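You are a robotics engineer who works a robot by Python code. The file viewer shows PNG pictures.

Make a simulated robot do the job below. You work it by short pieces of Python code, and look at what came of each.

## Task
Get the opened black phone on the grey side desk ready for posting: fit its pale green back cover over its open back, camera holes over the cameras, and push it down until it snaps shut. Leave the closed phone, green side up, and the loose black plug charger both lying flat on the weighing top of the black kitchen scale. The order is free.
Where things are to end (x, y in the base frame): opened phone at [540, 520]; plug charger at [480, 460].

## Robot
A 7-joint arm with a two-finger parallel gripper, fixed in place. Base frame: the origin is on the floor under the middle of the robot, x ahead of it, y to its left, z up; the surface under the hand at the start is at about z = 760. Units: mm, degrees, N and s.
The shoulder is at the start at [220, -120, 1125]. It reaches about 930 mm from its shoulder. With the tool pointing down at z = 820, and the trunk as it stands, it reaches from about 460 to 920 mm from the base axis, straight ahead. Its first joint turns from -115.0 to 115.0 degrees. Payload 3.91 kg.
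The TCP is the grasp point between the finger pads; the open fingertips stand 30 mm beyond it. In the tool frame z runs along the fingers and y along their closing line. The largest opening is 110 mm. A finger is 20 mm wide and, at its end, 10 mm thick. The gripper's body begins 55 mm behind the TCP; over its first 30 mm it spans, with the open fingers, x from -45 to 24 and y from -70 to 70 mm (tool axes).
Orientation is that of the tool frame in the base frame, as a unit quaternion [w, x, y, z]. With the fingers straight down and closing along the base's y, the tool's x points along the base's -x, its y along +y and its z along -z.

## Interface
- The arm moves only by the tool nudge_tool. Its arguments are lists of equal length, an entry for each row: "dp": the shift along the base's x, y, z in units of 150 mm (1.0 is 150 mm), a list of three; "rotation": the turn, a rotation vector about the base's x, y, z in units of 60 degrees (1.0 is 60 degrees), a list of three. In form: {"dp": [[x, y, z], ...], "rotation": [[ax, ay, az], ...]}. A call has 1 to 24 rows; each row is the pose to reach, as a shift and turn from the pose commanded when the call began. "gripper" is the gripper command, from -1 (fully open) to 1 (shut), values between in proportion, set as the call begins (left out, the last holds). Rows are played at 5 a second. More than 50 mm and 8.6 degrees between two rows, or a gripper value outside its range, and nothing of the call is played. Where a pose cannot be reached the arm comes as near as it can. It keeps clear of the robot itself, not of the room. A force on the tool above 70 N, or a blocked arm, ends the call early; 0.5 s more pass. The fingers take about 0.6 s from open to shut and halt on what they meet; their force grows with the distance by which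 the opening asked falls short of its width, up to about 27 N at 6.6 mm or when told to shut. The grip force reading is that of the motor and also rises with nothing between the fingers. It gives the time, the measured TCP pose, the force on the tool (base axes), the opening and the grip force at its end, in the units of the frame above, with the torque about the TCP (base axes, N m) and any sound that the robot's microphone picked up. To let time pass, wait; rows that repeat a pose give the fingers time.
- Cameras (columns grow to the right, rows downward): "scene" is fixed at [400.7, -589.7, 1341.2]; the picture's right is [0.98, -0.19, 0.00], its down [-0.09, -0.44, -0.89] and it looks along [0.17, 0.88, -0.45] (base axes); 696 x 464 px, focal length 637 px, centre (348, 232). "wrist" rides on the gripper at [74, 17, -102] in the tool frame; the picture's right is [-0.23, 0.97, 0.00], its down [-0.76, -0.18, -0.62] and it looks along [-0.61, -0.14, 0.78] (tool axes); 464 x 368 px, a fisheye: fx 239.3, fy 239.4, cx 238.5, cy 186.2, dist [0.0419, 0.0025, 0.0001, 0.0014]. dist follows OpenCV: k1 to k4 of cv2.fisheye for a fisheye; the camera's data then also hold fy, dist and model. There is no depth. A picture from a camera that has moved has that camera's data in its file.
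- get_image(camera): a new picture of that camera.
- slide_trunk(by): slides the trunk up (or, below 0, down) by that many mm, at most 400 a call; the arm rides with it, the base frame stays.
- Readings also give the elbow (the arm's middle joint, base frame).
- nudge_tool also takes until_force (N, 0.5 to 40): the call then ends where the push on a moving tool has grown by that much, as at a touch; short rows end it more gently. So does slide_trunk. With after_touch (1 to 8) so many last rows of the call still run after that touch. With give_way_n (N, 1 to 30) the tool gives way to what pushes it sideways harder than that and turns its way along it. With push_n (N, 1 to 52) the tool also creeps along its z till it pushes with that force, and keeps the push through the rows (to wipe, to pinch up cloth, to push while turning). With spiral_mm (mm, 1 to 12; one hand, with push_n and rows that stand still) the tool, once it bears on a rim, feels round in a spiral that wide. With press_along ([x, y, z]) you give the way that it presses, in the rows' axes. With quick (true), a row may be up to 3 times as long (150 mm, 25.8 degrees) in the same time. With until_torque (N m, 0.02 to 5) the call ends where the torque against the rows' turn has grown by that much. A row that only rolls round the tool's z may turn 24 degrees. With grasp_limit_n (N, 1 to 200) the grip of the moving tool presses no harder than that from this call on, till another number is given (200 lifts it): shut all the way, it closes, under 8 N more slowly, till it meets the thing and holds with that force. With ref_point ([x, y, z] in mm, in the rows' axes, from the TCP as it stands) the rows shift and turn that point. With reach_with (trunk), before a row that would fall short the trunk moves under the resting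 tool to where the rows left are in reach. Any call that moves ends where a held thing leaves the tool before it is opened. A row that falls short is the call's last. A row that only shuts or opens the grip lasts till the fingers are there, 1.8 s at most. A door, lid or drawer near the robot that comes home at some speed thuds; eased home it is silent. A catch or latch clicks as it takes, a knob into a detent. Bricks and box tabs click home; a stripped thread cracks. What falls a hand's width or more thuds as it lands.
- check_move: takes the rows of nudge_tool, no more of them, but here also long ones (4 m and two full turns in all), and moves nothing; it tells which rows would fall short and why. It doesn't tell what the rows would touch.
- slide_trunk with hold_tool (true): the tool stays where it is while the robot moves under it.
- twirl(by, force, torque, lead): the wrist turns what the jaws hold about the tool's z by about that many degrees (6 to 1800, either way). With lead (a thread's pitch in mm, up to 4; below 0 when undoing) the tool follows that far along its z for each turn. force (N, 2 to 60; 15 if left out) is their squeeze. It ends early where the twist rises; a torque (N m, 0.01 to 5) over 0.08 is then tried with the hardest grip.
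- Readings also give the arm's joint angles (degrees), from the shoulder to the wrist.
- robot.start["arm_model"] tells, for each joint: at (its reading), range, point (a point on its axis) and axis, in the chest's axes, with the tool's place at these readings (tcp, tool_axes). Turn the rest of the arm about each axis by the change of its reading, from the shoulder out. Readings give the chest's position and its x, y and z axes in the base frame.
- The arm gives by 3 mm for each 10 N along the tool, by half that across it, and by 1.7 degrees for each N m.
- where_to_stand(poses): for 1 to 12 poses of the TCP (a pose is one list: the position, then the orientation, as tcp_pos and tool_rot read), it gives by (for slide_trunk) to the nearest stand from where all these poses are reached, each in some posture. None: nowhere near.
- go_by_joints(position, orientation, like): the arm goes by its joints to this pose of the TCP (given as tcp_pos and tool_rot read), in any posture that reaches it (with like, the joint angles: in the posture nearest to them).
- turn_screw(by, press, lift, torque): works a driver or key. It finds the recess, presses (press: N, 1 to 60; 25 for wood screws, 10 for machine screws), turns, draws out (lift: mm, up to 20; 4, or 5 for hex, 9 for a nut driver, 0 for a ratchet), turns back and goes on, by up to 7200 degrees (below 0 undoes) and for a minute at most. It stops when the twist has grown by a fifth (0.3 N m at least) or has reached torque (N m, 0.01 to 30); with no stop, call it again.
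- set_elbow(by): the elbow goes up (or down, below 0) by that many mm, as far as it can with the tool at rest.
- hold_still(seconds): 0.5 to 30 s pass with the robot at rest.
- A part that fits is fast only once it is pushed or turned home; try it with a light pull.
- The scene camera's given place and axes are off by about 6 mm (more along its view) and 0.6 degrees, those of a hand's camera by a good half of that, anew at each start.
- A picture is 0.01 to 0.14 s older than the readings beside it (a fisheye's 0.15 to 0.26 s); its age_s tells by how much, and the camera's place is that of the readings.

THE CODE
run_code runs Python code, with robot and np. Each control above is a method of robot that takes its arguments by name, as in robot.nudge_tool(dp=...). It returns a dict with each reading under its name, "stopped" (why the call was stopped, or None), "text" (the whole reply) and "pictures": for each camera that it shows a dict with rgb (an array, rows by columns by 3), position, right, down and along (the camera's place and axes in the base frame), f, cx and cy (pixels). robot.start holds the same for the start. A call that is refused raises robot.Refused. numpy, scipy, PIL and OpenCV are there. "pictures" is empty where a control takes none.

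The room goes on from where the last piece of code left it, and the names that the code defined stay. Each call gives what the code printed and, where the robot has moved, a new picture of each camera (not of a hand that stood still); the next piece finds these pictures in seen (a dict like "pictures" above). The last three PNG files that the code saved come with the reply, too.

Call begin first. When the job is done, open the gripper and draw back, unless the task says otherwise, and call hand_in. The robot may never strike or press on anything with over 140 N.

Request:
begin()

```text
The code runs in /workdir/runs/start0.
time: 0.0
tcp_pos: [665.7, 61.2, 1015.4]
tool_rot: [0.0, 0.0, 1.0, 0.001]
contact_force: [-0.9, -0.3, 0.7]
wrist_torque: [-0.01, -0.04, 0.03]
finger_gap: 109.9
grasp_force: 0.0
joint angles: [-37.3, 30.4, -19.5, 107.4, 14.0, 44.5, 10.3]
elbow: [405.2, 6.2, 1436.6]
trunk travel left (down, up): [-700.0, 290.0]
chest position: [221.2, -1.1, 1125.1]
chest axes: [[1.0, 0.0002, -0.001], [-0.0002, 1.0, 0.0002], [0.001, -0.0002, 1.0]]
at 0 s; pictures: scene, wrist
```

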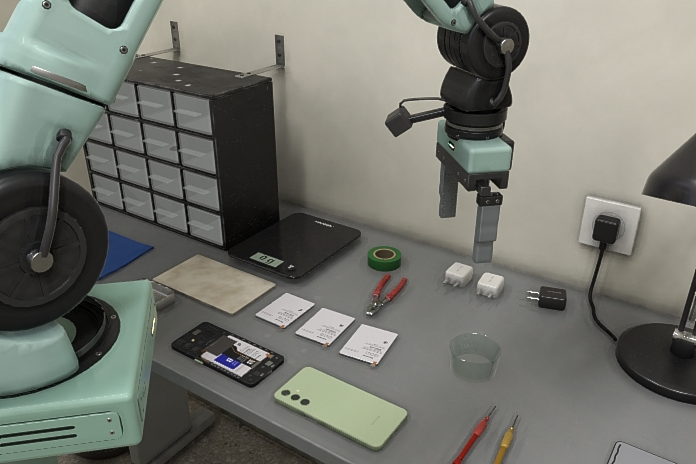

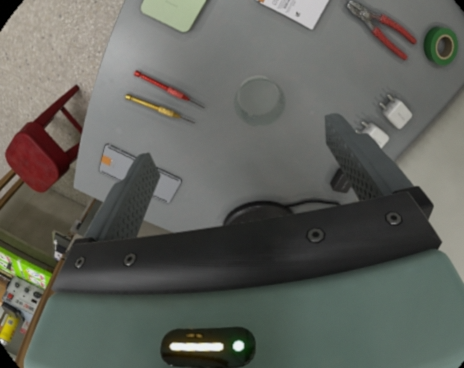

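```python
import numpy as np, cv2
from PIL import Image
s=robot.start
print({k:v for k,v in s.items() if k not in('pictures',)})
for c,p in s['pictures'].items():
    print(c,{k:v for k,v in p.items() if k!='rgb'})
def up(p,name,box=None,k=3):
    im=p['rgb'] if isinstance(p,dict) else p
    if box: im=im[box[1]:box[3],box[0]:box[2]]
    im=cv2.resize(np.ascontiguousarray(im),None,fx=k,fy=k,interpolation=cv2.INTER_CUBIC)
    Image.fromarray(im).save(name)
up(s['pictures']['scene'],'a.png',(130,190,450,464),4)
up(s['pictures']['scene'],'b.png',(400,170,696,464),4)
up(s['pictures']['wrist'],'c.png',None,3)
```

```text
{'stopped': None, 'text': 'time: 0.0\ntcp_pos: [665.7, 61.2, 1015.4]\ntool_rot: [0.0, 0.0, 1.0, 0.001]\ncontact_force: [-0.9, -0.3, 0.7]\nwrist_torque: [-0.01, -0.04, 0.03]\nfinger_gap: 109.9\ngrasp_force: 0.0\njoint angles: [-37.3, 30.4, -19.5, 107.4, 14.0, 44.5, 10.3]\nelbow: [405.2, 6.2, 1436.6]\ntrunk travel left (down, up): [-700.0, 290.0]\nchest position: [221.2, -1.1, 1125.1]\nchest axes: [[1.0, 0.0002, -0.001], [-0.0002, 1.0, 0.0002], [0.001, -0.0002, 1.0]]', 'time': 0.0, 'tcp_pos': [665.7, 61.2, 1015.4], 'tool_rot': [0.0, 0.0, 1.0, 0.001], 'contact_force': [-0.9, -0.3, 0.7], 'wrist_torque': [-0.01, -0.04, 0.03], 'finger_gap': 109.9, 'grasp_force': 0.0, 'joint angles': [-37.3, 30.4, -19.5, 107.4, 14.0, 44.5, 10.3], 'elbow': [405.2, 6.2, 1436.6], 'trunk travel left (down, up)': [-700.0, 290.0], 'chest position': [221.2, -1.1, 1125.1], 'chest axes': [[1.0, 0.0002, -0.001], [-0.0002, 1.0, 0.0002], [0.001, -0.0002, 1.0]], 'arm_model': {'at': [-37.3, 30.44, -19.47, 107.36, 13.95, 44.52, 10.3], 'range': [[-112.0, 112.0], [-18.0, 155.0], [-147.0, 147.0], [2.0, 147.0], [-164.0, 164.0], [-115.0, 115.0], [-172.0, 172.0]], 'point': [[-1.0, -119.8, -99.6], [-1.1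, -119.8, 0.4], [45.0, -84.6, 99.2], [184.7, 6.1, 311.4], [283.7, 33.3, 260.2], [442.6, 62.2, 96.2], [442.6, 62.2, 26.2]], 'axis': [[0.001, -0.0002, -1.0], [-0.6059, 0.7955, -0.0007], [0.4022, 0.3072, 0.8625], [-0.3425, 0.9241, -0.1694], [0.6904, 0.1253, -0.7125], [-0.1788, 0.9839, -0.0002], [0.0008, -0.0001, -1.0]], 'slides': [False, False, False, False, False, False, False], 'tcp': [442.7, 62.2, -108.8], 'tool_axes': [[-1.0, 0.0, -0.0008], [0.0, 1.0, -0.0001], [0.0008, -0.0001, -1.0]]}}
scene {'position': array([ 400.7, -589.7, 1341.2]), 'right': array([ 0.9818, -0.1901,  0.    ]), 'down': array([-0.0861, -0.4447, -0.8915]), 'along': array([ 0.1695,  0.8752, -0.453 ]), 'f': 637.4, 'cx': 348.0, 'cy': 232.0, 'age_s': 0.083}
wrist {'position': array([ 591.4,   78.5, 1117.6]), 'right': array([2.270e-01, 9.739e-01, 3.000e-04]), 'down': array([ 0.7613, -0.1776,  0.6235]), 'along': array([ 0.6073, -0.1412, -0.7819]), 'f': 239.3, 'cx': 238.5, 'cy': 186.2, 'fy': 239.4, 'dist': array([0.0419, 0.0025, 0.0001, 0.0014]), 'model': 'fisheye', 'age_s': 0.16}
at 0 s; pictures: a.png, b.png, c.png
```

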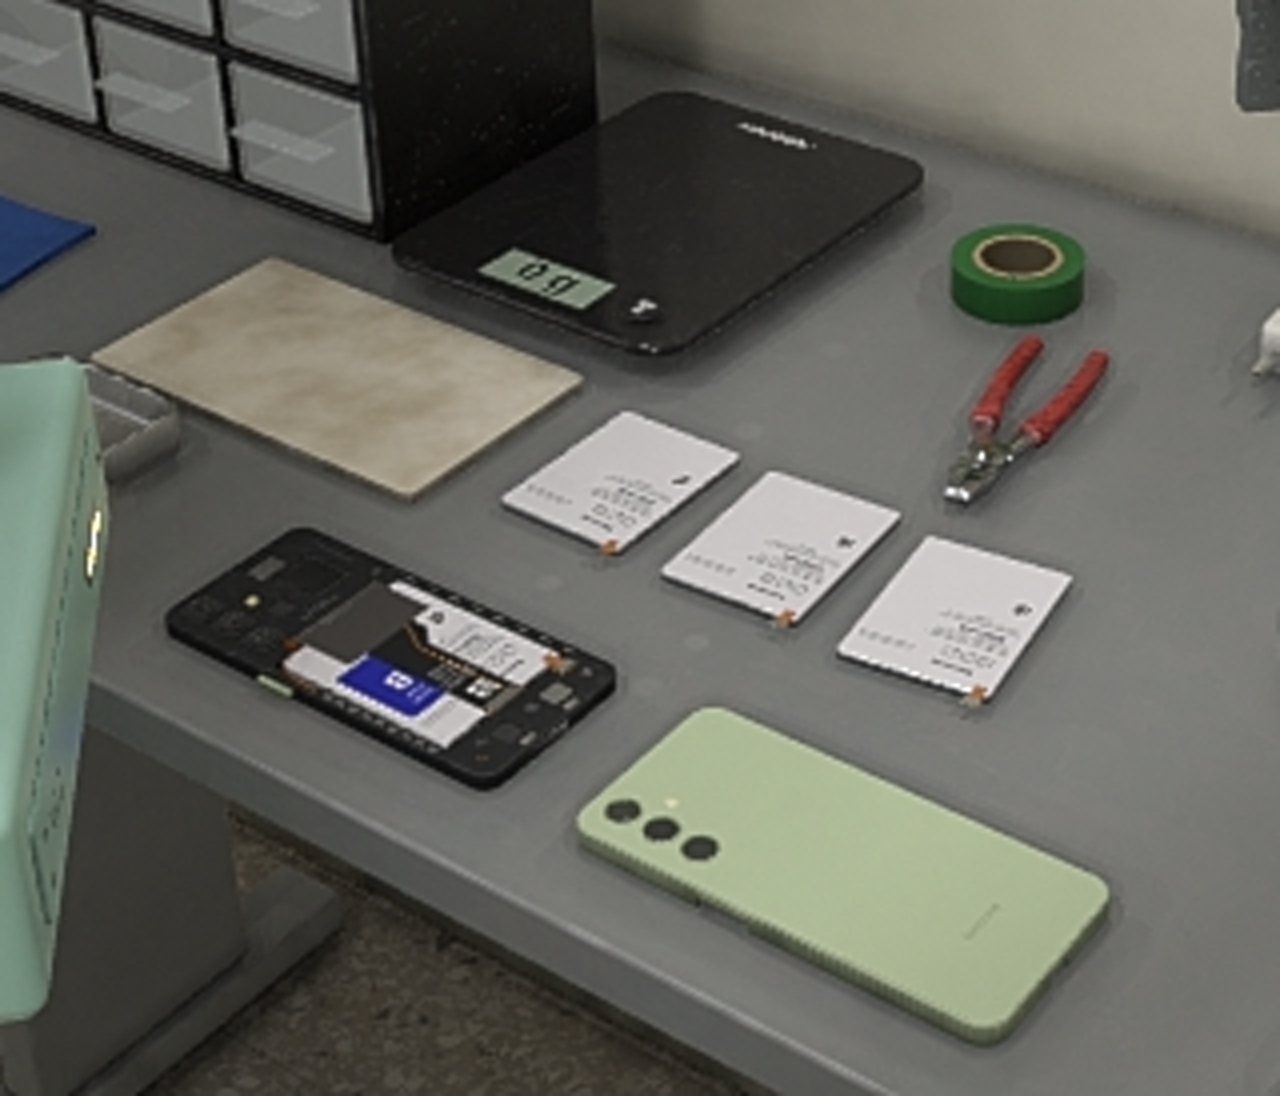

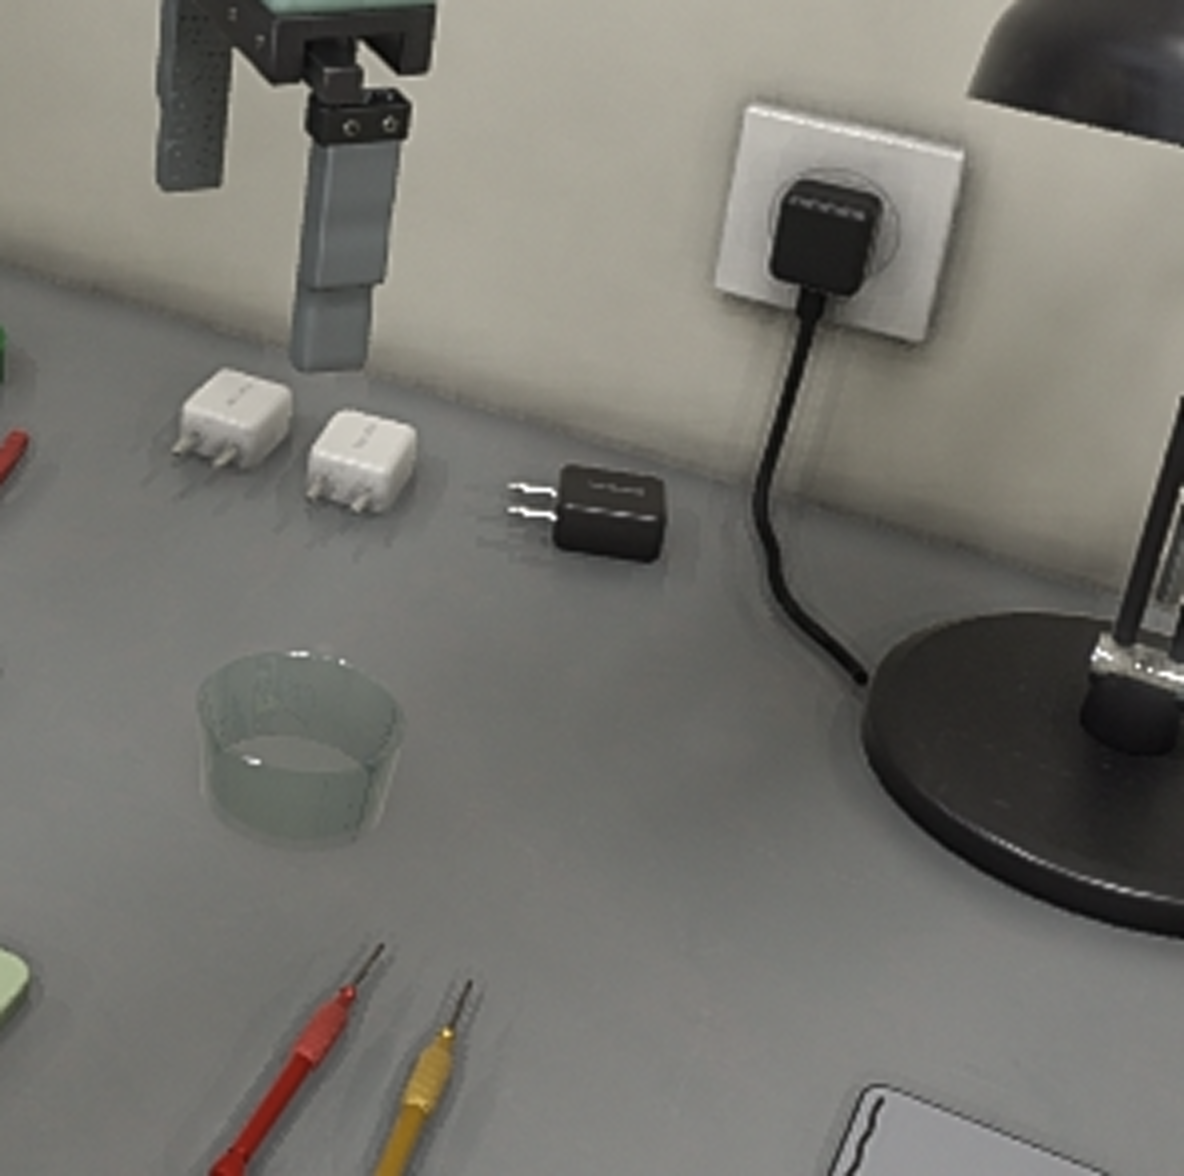

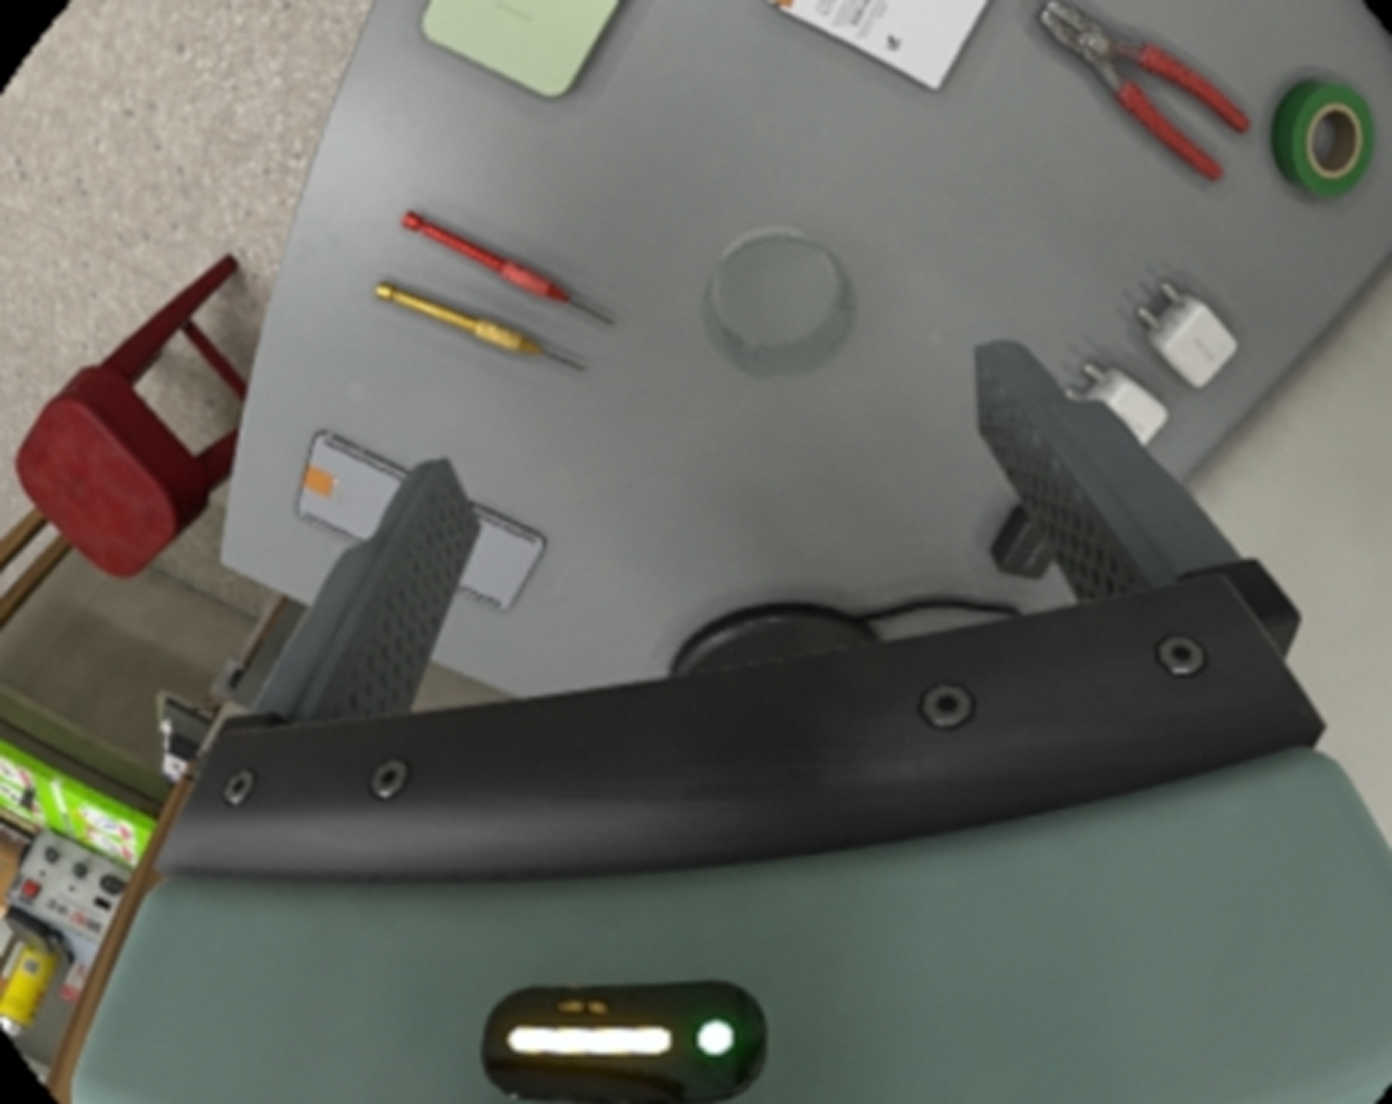

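```python
from scipy.spatial.transform import Rotation as Rot
from PIL import ImageDraw
def camR(p): return np.array([p['right'],p['down'],p['along']],float)
def proj(p,P):
    P=np.asarray(P,float); sh=P.shape[:-1]; P=P.reshape(-1,3)
    c=(P-p['position'])@camR(p).T
    if p.get('model')=='fisheye':
        r=np.hypot(c[:,0],c[:,1]); th=np.arctan2(r,c[:,2]); k=p['dist']
        td=th*(1+k[0]*th**2+k[1]*th**4+k[2]*th**6+k[3]*th**8)
        s=td/np.maximum(r,1e-9)
        uv=np.stack([p['f']*c[:,0]*s+p['cx'],p['fy']*c[:,1]*s+p['cy']],1)
    else:
        uv=np.stack([p['f']*c[:,0]/c[:,2]+p['cx'],p['f']*c[:,1]/c[:,2]+p['cy']],1)
    return uv.reshape(sh+(2,))
def ray(p,uv):
    u,v=uv
    if p.get('model')=='fisheye':
        x=(u-p['cx'])/p['f']; y=(v-p['cy'])/p['fy']; td=np.hypot(x,y); th=td; k=p['dist']
        for _ in range(30):
            th=td/(1+k[0]*th**2+k[1]*th**4+k[2]*th**6+k[3]*th**8)
        d=np.array([x/max(td,1e-9)*np.sin(th),y/max(td,1e-9)*np.sin(th),np.cos(th)])
    else:
        d=np.array([(u-p['cx'])/p['f'],(v-p['cy'])/p['f'],1.])
    d=d@camR(p); return d/np.linalg.norm(d)
def hit(p,uv,z):
    d=ray(p,uv); return p['position']+d*(z-p['position'][2])/d[2]
def ortho(p,x0,x1,y0,y1,z,k=2,name=None,grid=50):
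    xs=np.arange(x0,x1,1/k); ys=np.arange(y1,y0,-1/k)
    X,Y=np.meshgrid(xs,ys); uv=proj(p,np.stack([X,Y,np.full_like(X,z)],-1)).astype(np.float32)
    im=cv2.remap(np.ascontiguousarray(p['rgb']),uv[...,0],uv[...,1],cv2.INTER_CUBIC)
    if name:
        I=Image.fromarray(im); d=ImageDraw.Draw(I,'RGBA')
        if grid:
            for x in range(int(np.ceil(x0/grid)*grid),int(x1),grid):
                d.line([((x-x0)*k,0),((x-x0)*k,I.size[1])],fill=(255,255,0,70)); d.text(((x-x0)*k+2,2),str(x),fill=(255,255,0,255))
            for y in range(int(np.ceil(y0/grid)*grid),int(y1),grid):
                d.line([(0,(y1-y)*k),(I.size[0],(y1-y)*k)],fill=(255,255,0,70)); d.text((2,(y1-y)*k+2),str(y),fill=(255,255,0,255))
        I.save(name)
    return im
S0=s['pictures']['scene']; W0=s['pictures']['wrist']
ortho(S0,200,1050,-100,750,760,1.5,'a.png')
ortho(W0,400,1050,-200,550,760,1.5,'b.png')
```

```text
at 0 s; pictures: a.png, b.png
```

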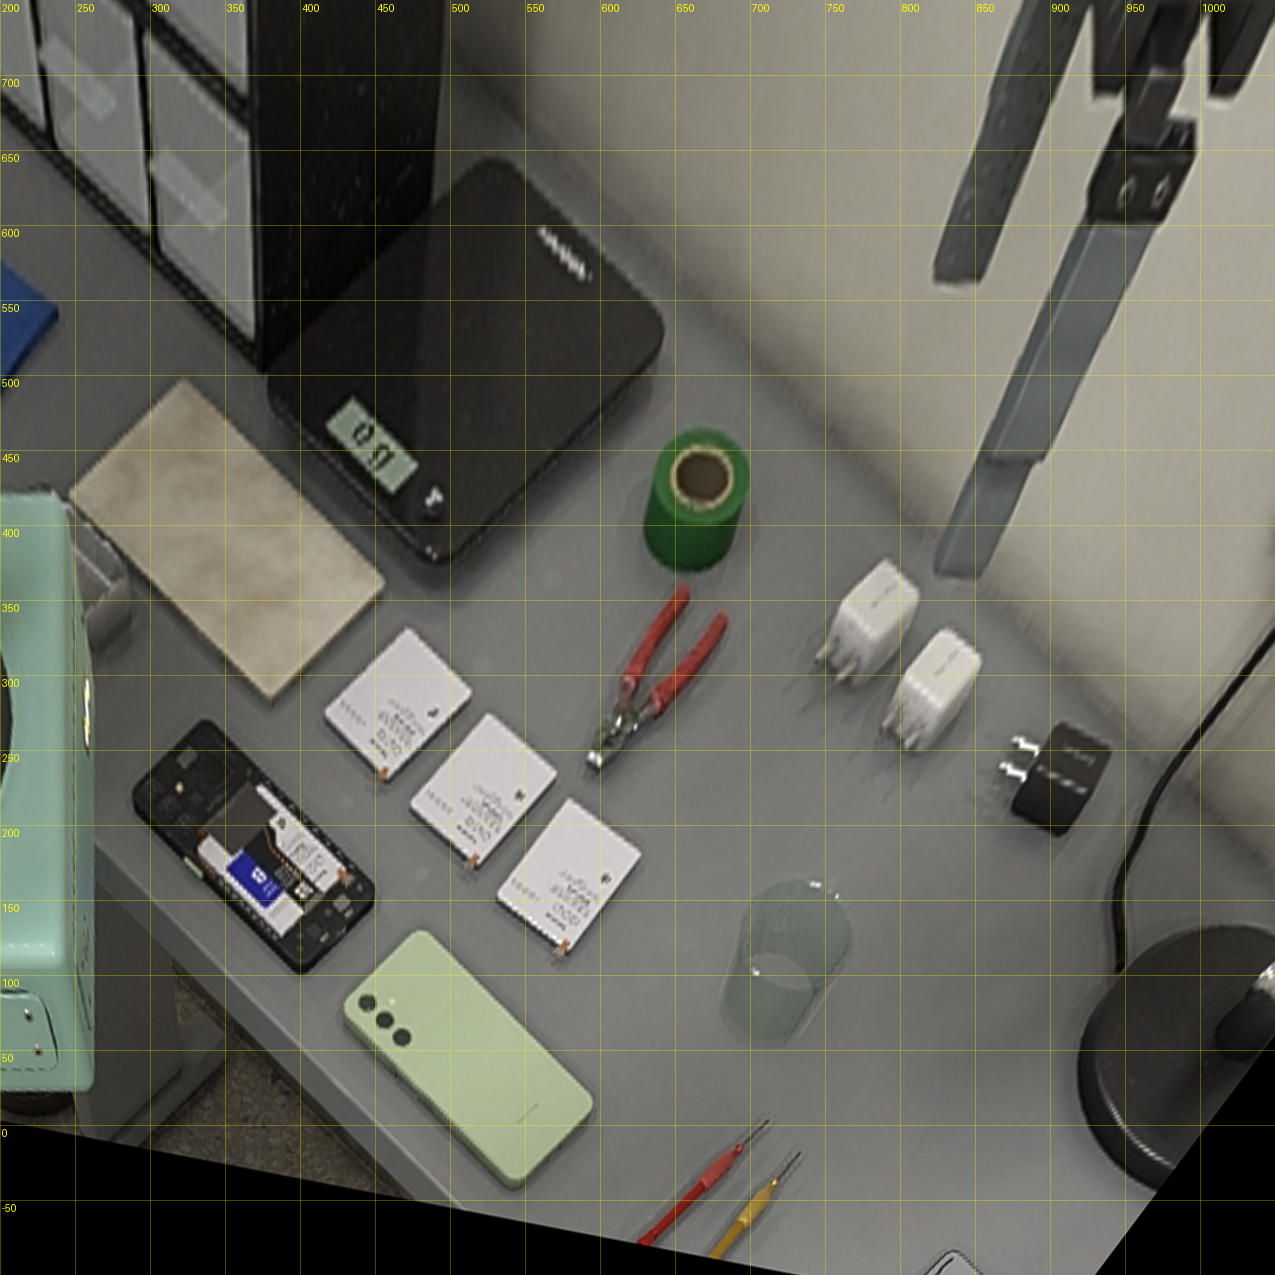

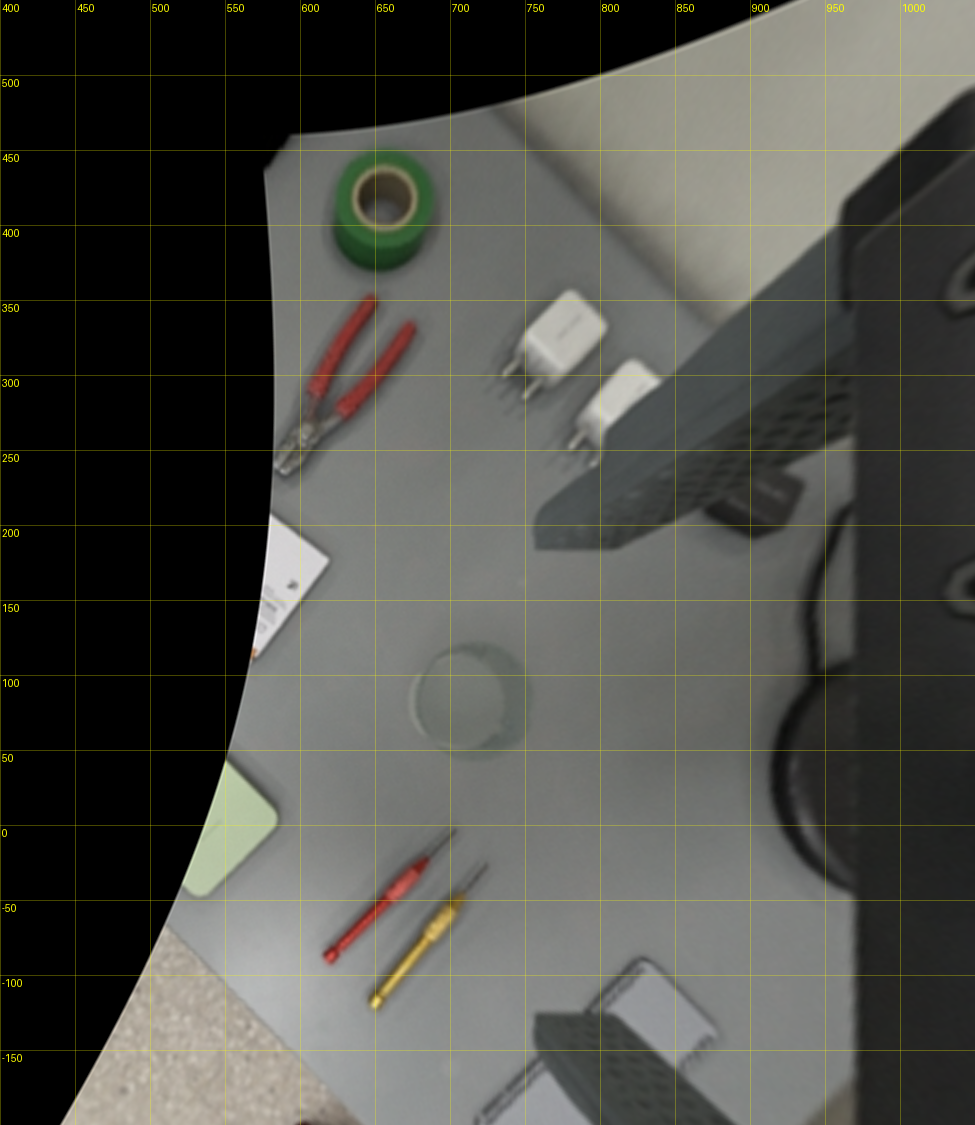

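```python
def q2R(q): return Rot.from_quat([q[1],q[2],q[3],q[0]])
def R2q(R):
    q=R.as_quat(); return [q[3],q[0],q[1],q[2]]
RD=q2R([0,0,1,0])
def Ryaw(a): return Rot.from_euler('z',a,degrees=True)*RD
def yaw_of(R):
    y=R.as_matrix()[:,1]; return np.degrees(np.arctan2(-y[0],y[1]))
last=dict(robot.start)
def rep(r,tag=''):
    R=q2R(r['tool_rot']); z=R.as_matrix()[:,2]
    print(tag,'t',r['time'],'pos',r['tcp_pos'],'yaw %.2f'%yaw_of(R),'z-axis',np.round(z,3),'F',r['contact_force'],'T',r['wrist_torque'],'gap',r['finger_gap'],'gf',r['grasp_force'],'stop',r['stopped'])
    extra=[l for l in r['text'].split('\n') if l.split(':')[0] not in('time','tcp_pos','tool_rot','contact_force','wrist_torque','finger_gap','grasp_force','joint angles','elbow','trunk travel left (down, up)','chest position','chest axes')]
    if extra: print('   ',extra)
def rows_to(pos,R=None,step=30,astep=6,base=None,nmin=1):
    b=base or last
    p0=np.array(b['tcp_pos'],float); R0=q2R(b['tool_rot'])
    d=np.array(pos,float)-p0
    rv=np.zeros(3) if R is None else (R*R0.inv()).as_rotvec(degrees=True)
    n=int(max(nmin,np.ceil(np.linalg.norm(d)/step),np.ceil(np.linalg.norm(rv)/astep)))
    return [list(d*(i+1)/n/150) for i in range(n)],[list(rv*(i+1)/n/60) for i in range(n)]
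def nud(dp,rot=None,quiet=False,**kw):
    global last
    if rot is None: rot=[[0,0,0]]*len(dp)
    r=robot.nudge_tool(dp=[[float(x) for x in a] for a in dp],rotation=[[float(x) for x in a] for a in rot],**kw); last=r
    if not quiet: rep(r)
    return r
def move(pos,R=None,step=30,astep=6,hold=1,quiet=False,**kw):
    while True:
        dp,rot=rows_to(pos,R,step,astep)
        if len(dp)+hold<=24:
            return nud(dp+[dp[-1]]*hold,rot+[rot[-1]]*hold,quiet=quiet,**kw)
        r=nud(dp[:22],rot[:22],quiet=True,**kw)
        if r['stopped']: rep(r); return r
def chk(pos,R=None):
    dp,rot=rows_to(pos,R,60,15)
    r=robot.check_move(dp=[[float(x) for x in a] for a in dp],rotation=[[float(x) for x in a] for a in rot]); print(r['text']); return r
chk([480,70,900],Ryaw(-45))
print(robot.where_to_stand(poses=[[365,183,791]+R2q(Ryaw(-45)),[510,40,791]+R2q(Ryaw(-45)),[540,520,810]+R2q(Ryaw(-45)),[540,520,880]+R2q(Ryaw(-45)),[895,215,791]+R2q(Ryaw(-25)),[895,215,880]+R2q(Ryaw(-25))])['text'])
```

```text
every row is in reach
by: None
at 0 s; pictures: scene, wrist
```

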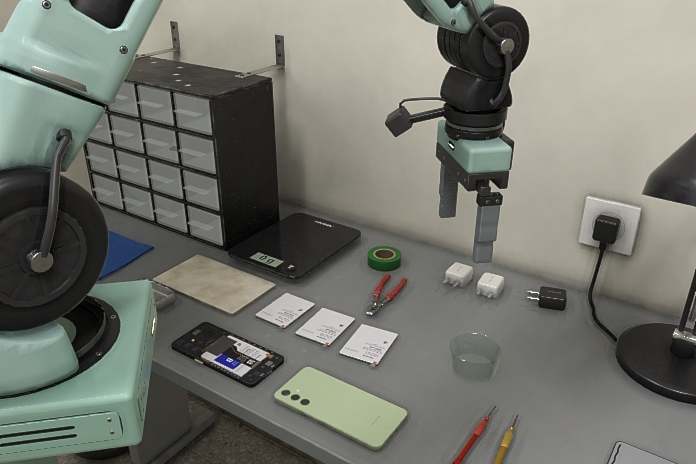

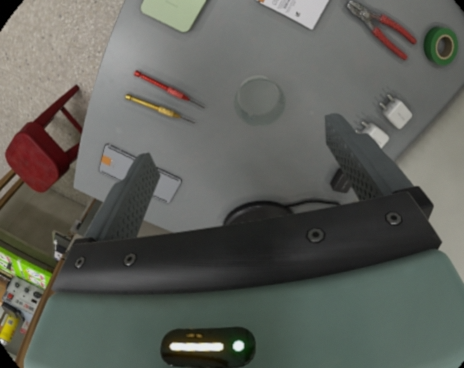

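```python
for P,a in [([365,183,791],-45),([365,183,860],-45),([510,40,791],-45),([540,520,810],-45),([540,520,880],-45),([480,460,820],-45),([895,215,791],-25),([895,215,880],-25)]:
    print(P,robot.where_to_stand(poses=[P+R2q(Ryaw(a))])['text'])
r=move([480,70,900],Ryaw(-45))
print(r['joint angles'],r['elbow'])
```

```text
[365, 183, 791] by: 0.0
[365, 183, 860] by: 0.0
[510, 40, 791] by: 0.0
[540, 520, 810] by: None
[540, 520, 880] by: None
[480, 460, 820] by: -100.0
[895, 215, 791] by: None
[895, 215, 880] by: None
 t 2.3 pos [477.9, 69.8, 899.2] yaw -45.03 z-axis [ 0.  0. -1.] F [-0.5, 0.2, 0.7] T [-0.02, 0.0, -0.01] gap 109.9 gf 0.1 stop None
    ["joints allow a turn about the tool's z of: [160.0, -330.0]"]
[-48.9, 31.8, -14.0, 139.8, 38.8, 11.6, 43.8] [377.4, 47.1, 1430.0]
at 2 s; pictures: scene, wrist
```

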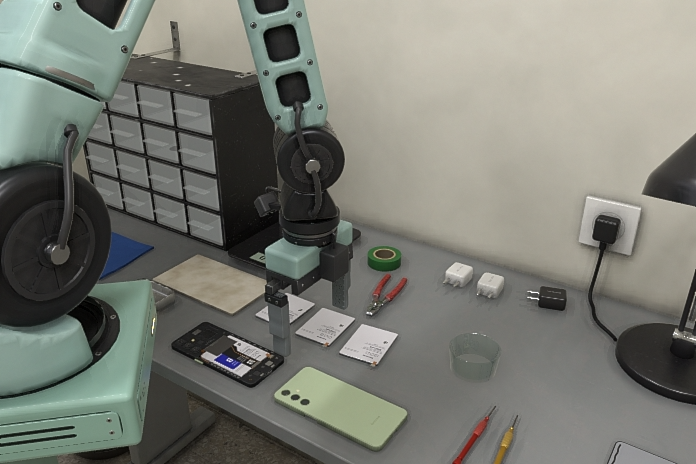

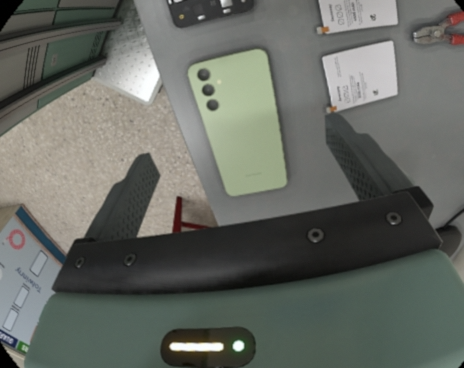

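```python
V={}
V['c1']=seen['wrist']
up(V['c1'],'a.png',(140,0,340,220),5)
ortho(V['c1'],400,620,-70,150,768,5,'b.png',20)
r=move([345,203,880],Ryaw(-45))
print(r['joint angles'],r['elbow'])
V['p1']=robot.get_image(camera='wrist')['pictures']['wrist']
ortho(V['p1'],255,475,75,295,768,5,'c.png',20)
```

```text
t 4.5 pos [346.4, 204.7, 878.2] yaw -45.03 z-axis [ 0.  0. -1.] F [-0.4, -0.1, 0.2] T [0.01, -0.01, -0.03] gap 109.9 gf 0.2 stop None
    ["joints allow a turn about the tool's z of: [0.0, -360.0]"]
[-82.4, 37.1, -15.3, 134.4, 43.9, 13.1, 72.0] [259.8, 135.4, 1404.8]
at 5 s; pictures: scene, wrist, a.png, b.png, c.png
```

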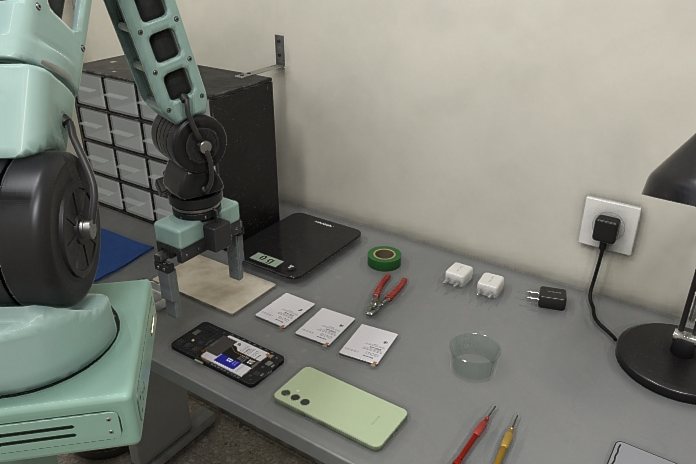

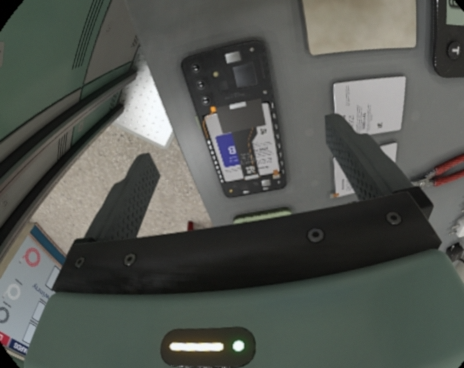

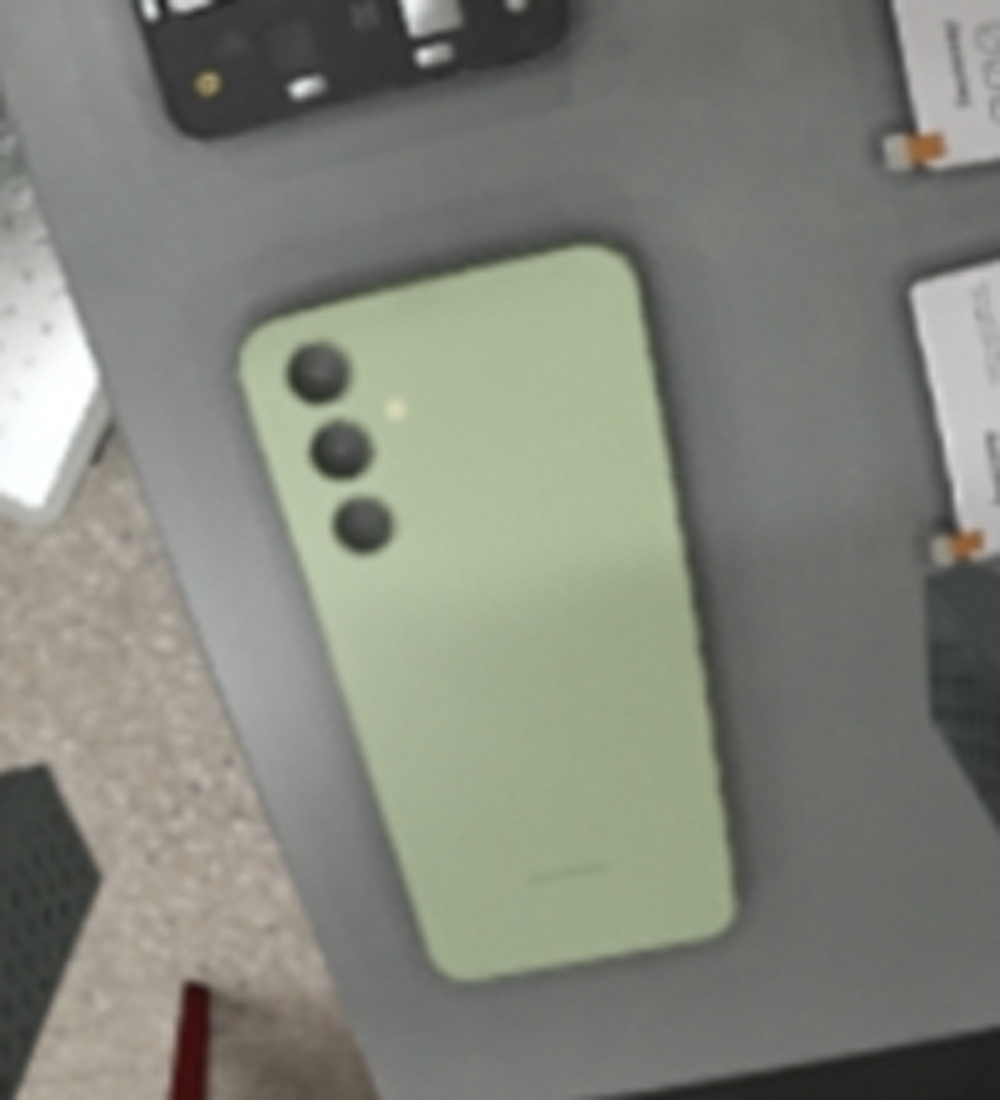

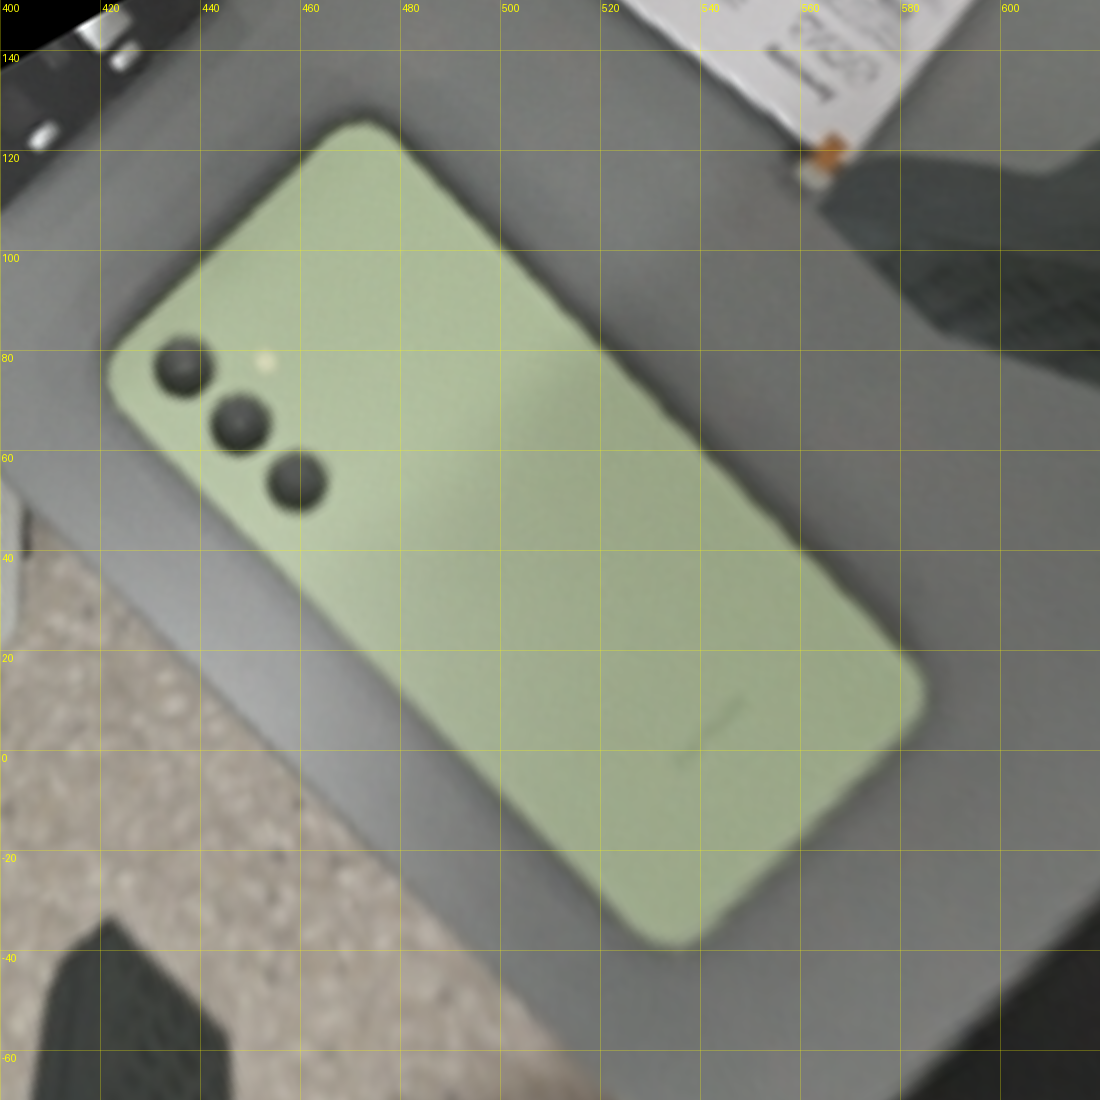

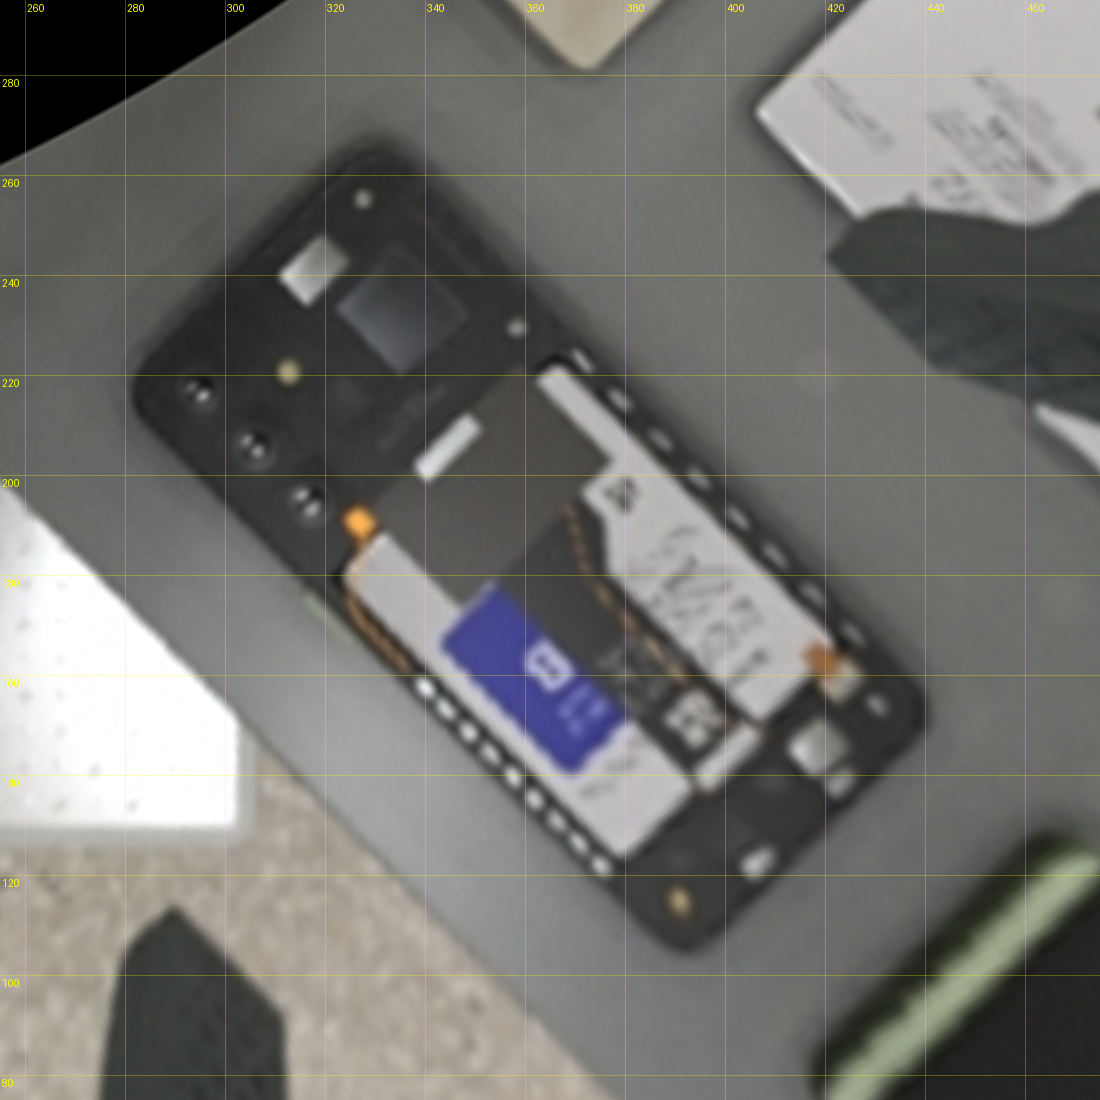

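```python
U=np.array([-1,1,0])/np.sqrt(2); Vv=np.array([1,1,0])/np.sqrt(2); Z=np.array([0,0,1.])
def settle(pos,R,tol=0.3,n=4,**kw):
    for i in range(n):
        e=np.array(pos)-np.array(last['tcp_pos']); a=(R*q2R(last['tool_rot']).inv()).magnitude()*57.3
        if np.linalg.norm(e)<tol and a<0.12: break
        move(pos,R,hold=2,quiet=True,**kw)
    rep(last,'settled')
def snap(cam='wrist'):
    robot.hold_still(seconds=0.5)
    return robot.get_image(camera=cam)['pictures'][cam]
def rect(p,c,z,a=-45,hu=100,hv=60,k=6,name=None,grid=10):
    # picture: up = tool x (camera end), right = tool y
    M=Ryaw(a).as_matrix(); u=M[:,0]; v=M[:,1]
    us=hu-np.arange(0,2*hu*k)/k; vs=-hv+np.arange(0,2*hv*k)/k
    VV,UU=np.meshgrid(vs,us)
    P=np.array([c[0],c[1],z])+UU[...,None]*u+VV[...,None]*v
    uv=proj(p,P).astype(np.float32)
    im=cv2.remap(np.ascontiguousarray(p['rgb']),uv[...,0],uv[...,1],cv2.INTER_CUBIC)
    I=Image.fromarray(im)
    if grid:
        d=ImageDraw.Draw(I,'RGBA')
        for x in range(-(hv//grid)*grid,hv,grid):
            d.line([((x+hv)*k,0),((x+hv)*k,I.size[1])],fill=(255,255,0,110 if x==0 else 45)); d.text(((x+hv)*k+2,2),str(x),fill=(255,255,0,255))
        for y in range(-(hu//grid)*grid,hu,grid):
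            d.line([(0,(hu-y)*k),(I.size[0],(hu-y)*k)],fill=(255,255,0,110 if y==0 else 45)); d.text((2,(hu-y)*k+2),str(y),fill=(255,255,0,255))
    if name: I.save(name)
    return im,I
def side(Is,name):
    W=sum(i.size[0] for i in Is); H=max(i.size[1] for i in Is); o=Image.new('RGB',(W,H)); x=0
    for i in Is: o.paste(i,(x,0)); x+=i.size[0]
    o.save(name)
PC=np.array([360.5,185.,0]); CC=np.array([503.,43.,0])
R45=Ryaw(-45)
move(PC+U*20+Z*825,R45); settle(PC+U*20+Z*825,R45)
V['p2']=snap()
move(PC+U*20+Z*840,R45,quiet=True)
move(CC+U*20+Z*840,R45,quiet=True); move(CC+U*20+Z*825,R45); settle(CC+U*20+Z*825,R45)
V['c2']=snap()
side([rect(V['p2'],PC,768)[1],rect(V['c2'],CC,768)[1]],'a.png')
```

```text
t 5.4 pos [346.4, 199.0, 824.7] yaw -44.92 z-axis [-0.001 -0.002 -1.   ] F [-0.9, 0.0, 0.9] T [0.0, 0.0, -0.03] gap 109.9 gf 0.0 stop None
    ["joints allow a turn about the tool's z of: [80.0, -360.0]"]
settled t 8.5 pos [347.1, 198.0, 826.0] yaw -45.28 z-axis [-0.     0.004 -1.   ] F [-0.6, -1.0, -0.2] T [-0.01, 0.0, 0.06] gap 109.9 gf 0.0 stop None
    ['mean force: [0.02, -0.02, -0.14]', "joints allow a turn about the tool's z of: [100.0, -360.0]"]
 t 12.9 pos [488.0, 59.0, 825.4] yaw -45.03 z-axis [-0.004 -0.    -1.   ] F [0.2, -0.6, -0.4] T [0.0, 0.0, -0.02] gap 109.9 gf 0.0 stop None
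    ["joints allow a turn about the tool's z of: [180.0, -340.0]"]
settled t 15.8 pos [488.6, 56.3, 824.4] yaw -44.92 z-axis [ 0.001 -0.003 -1.   ] F [0.0, 0.4, -0.6] T [-0.01, -0.01, 0.04] gap 109.9 gf 0.0 stop None
    ['mean force: [-0.04, 0.22, -0.09]', "joints allow a turn about the tool's z of: [180.0, -340.0]"]
at 16 s; pictures: scene, wrist, a.png
```

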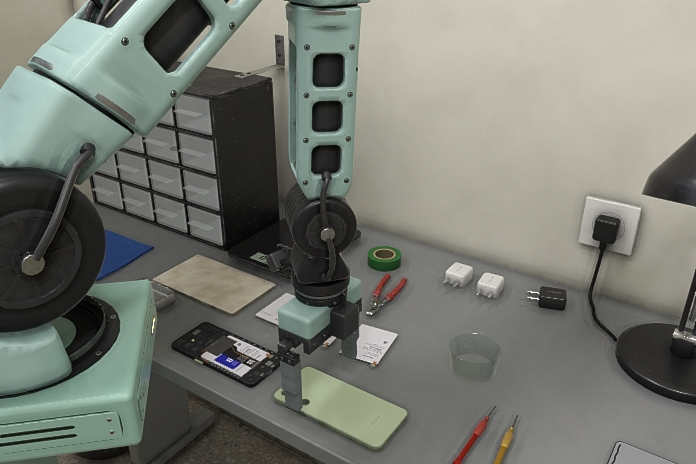

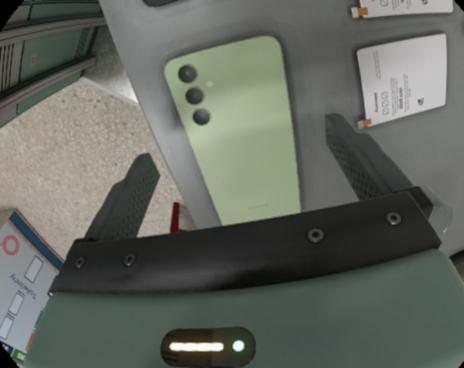

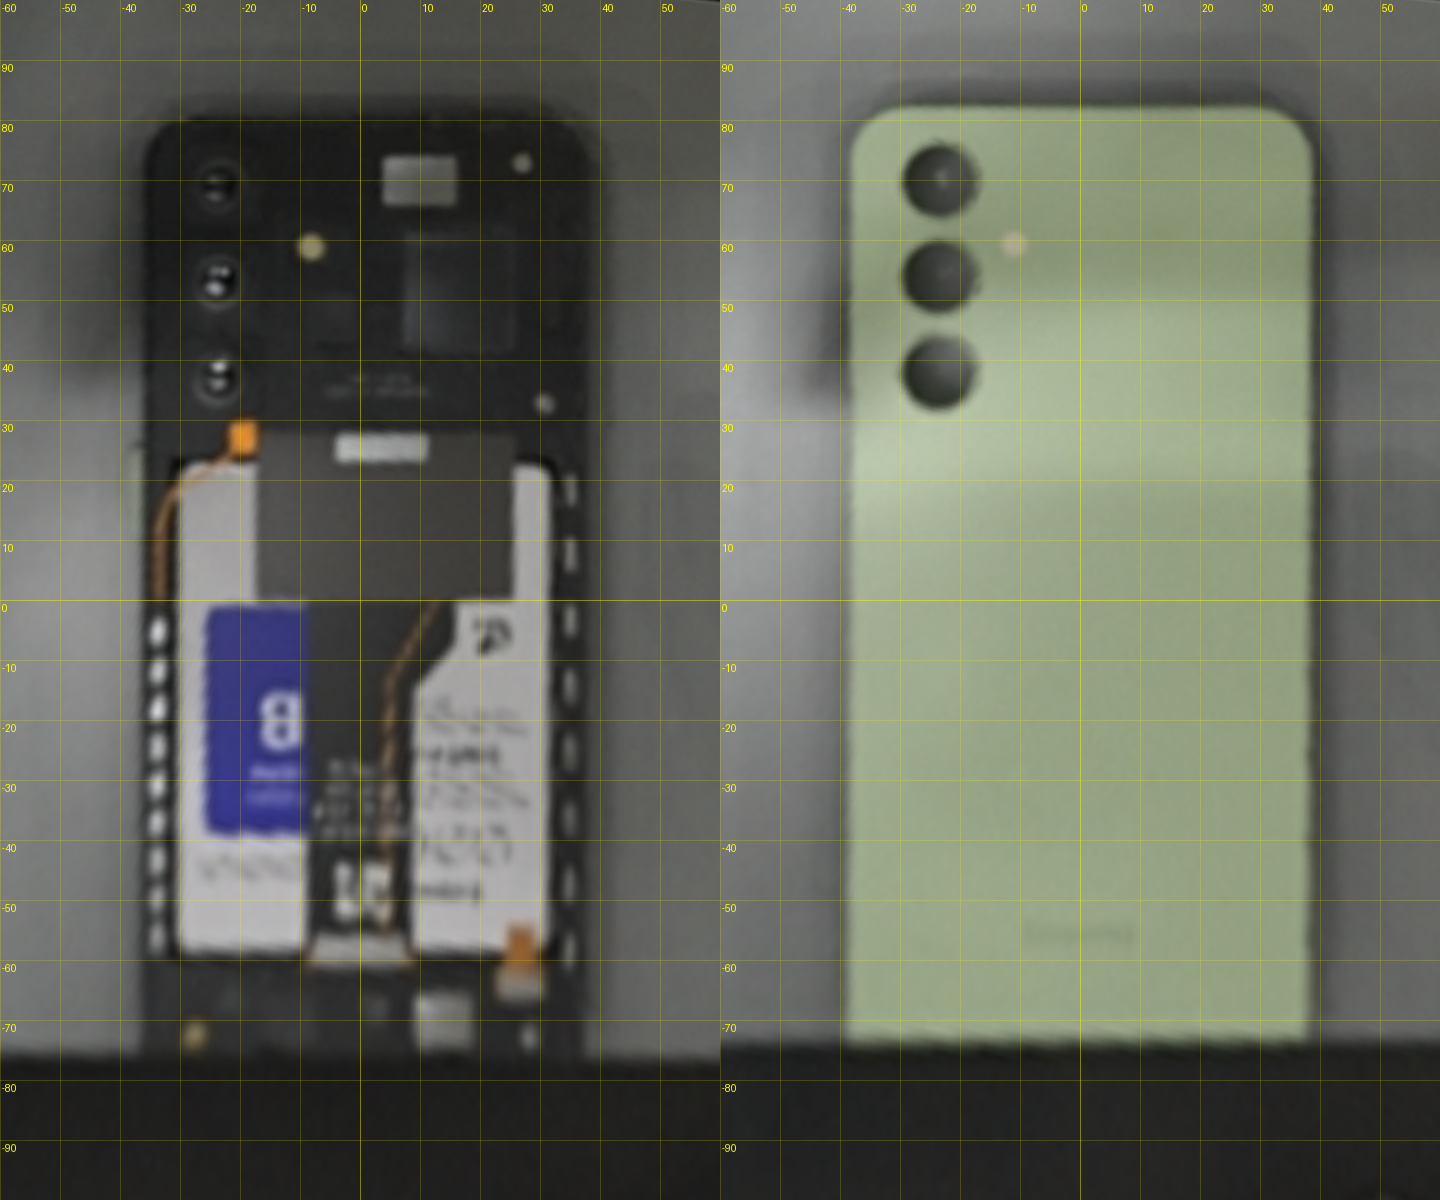

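```python
def G(gap): return float(np.clip(1-gap/55,-1,1))
GU=8  # grasp this far toward the camera end
move(CC+U*GU+Z*803,R45,gripper=G(98),hold=3)
dp=[[0,0,-(i+1)*1.5/150] for i in range(14)]
r=nud(dp,until_force=3)
r=robot.hold_still(seconds=0.6); last=r; rep(r)
```

```text
t 17.3 pos [497.2, 50.2, 803.1] yaw -45.43 z-axis [ 0.002 -0.001 -1.   ] F [-0.4, -0.6, -0.4] T [0.02, -0.01, 0.01] gap 98.1 gf 0.1 stop None
    ['mean force: [0.11, 0.12, -0.06]', "joints allow a turn about the tool's z of: [180.0, -340.0]"]
 t 20.1 pos [497.1, 50.1, 789.9] yaw -45.43 z-axis [ 0.002 -0.001 -1.   ] F [-0.8, 0.4, 0.1] T [0.01, 0.0, 0.03] gap 98.1 gf 0.2 stop stopped in row 12: the force on the tool changed by as much as was asked; the commanded pose now lies on the row's line, as far along as the tool got
    ["joints allow a turn about the tool's z of: [190.0, -340.0]", "stopped in row 12: the force on the tool changed by as much as was asked; the commanded pose now lies on the row's line, as far along as the tool got"]
 t 20.7 pos [497.2, 50.1, 790.0] yaw -45.43 z-axis [ 0.003 -0.003 -1.   ] F [0.4, 0.9, 0.4] T [0.01, 0.01, 0.03] gap 98.1 gf 0.0 stop None
    ['mean force: [0.02, -0.02, -0.2]']
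at 21 s; pictures: scene, wrist
```

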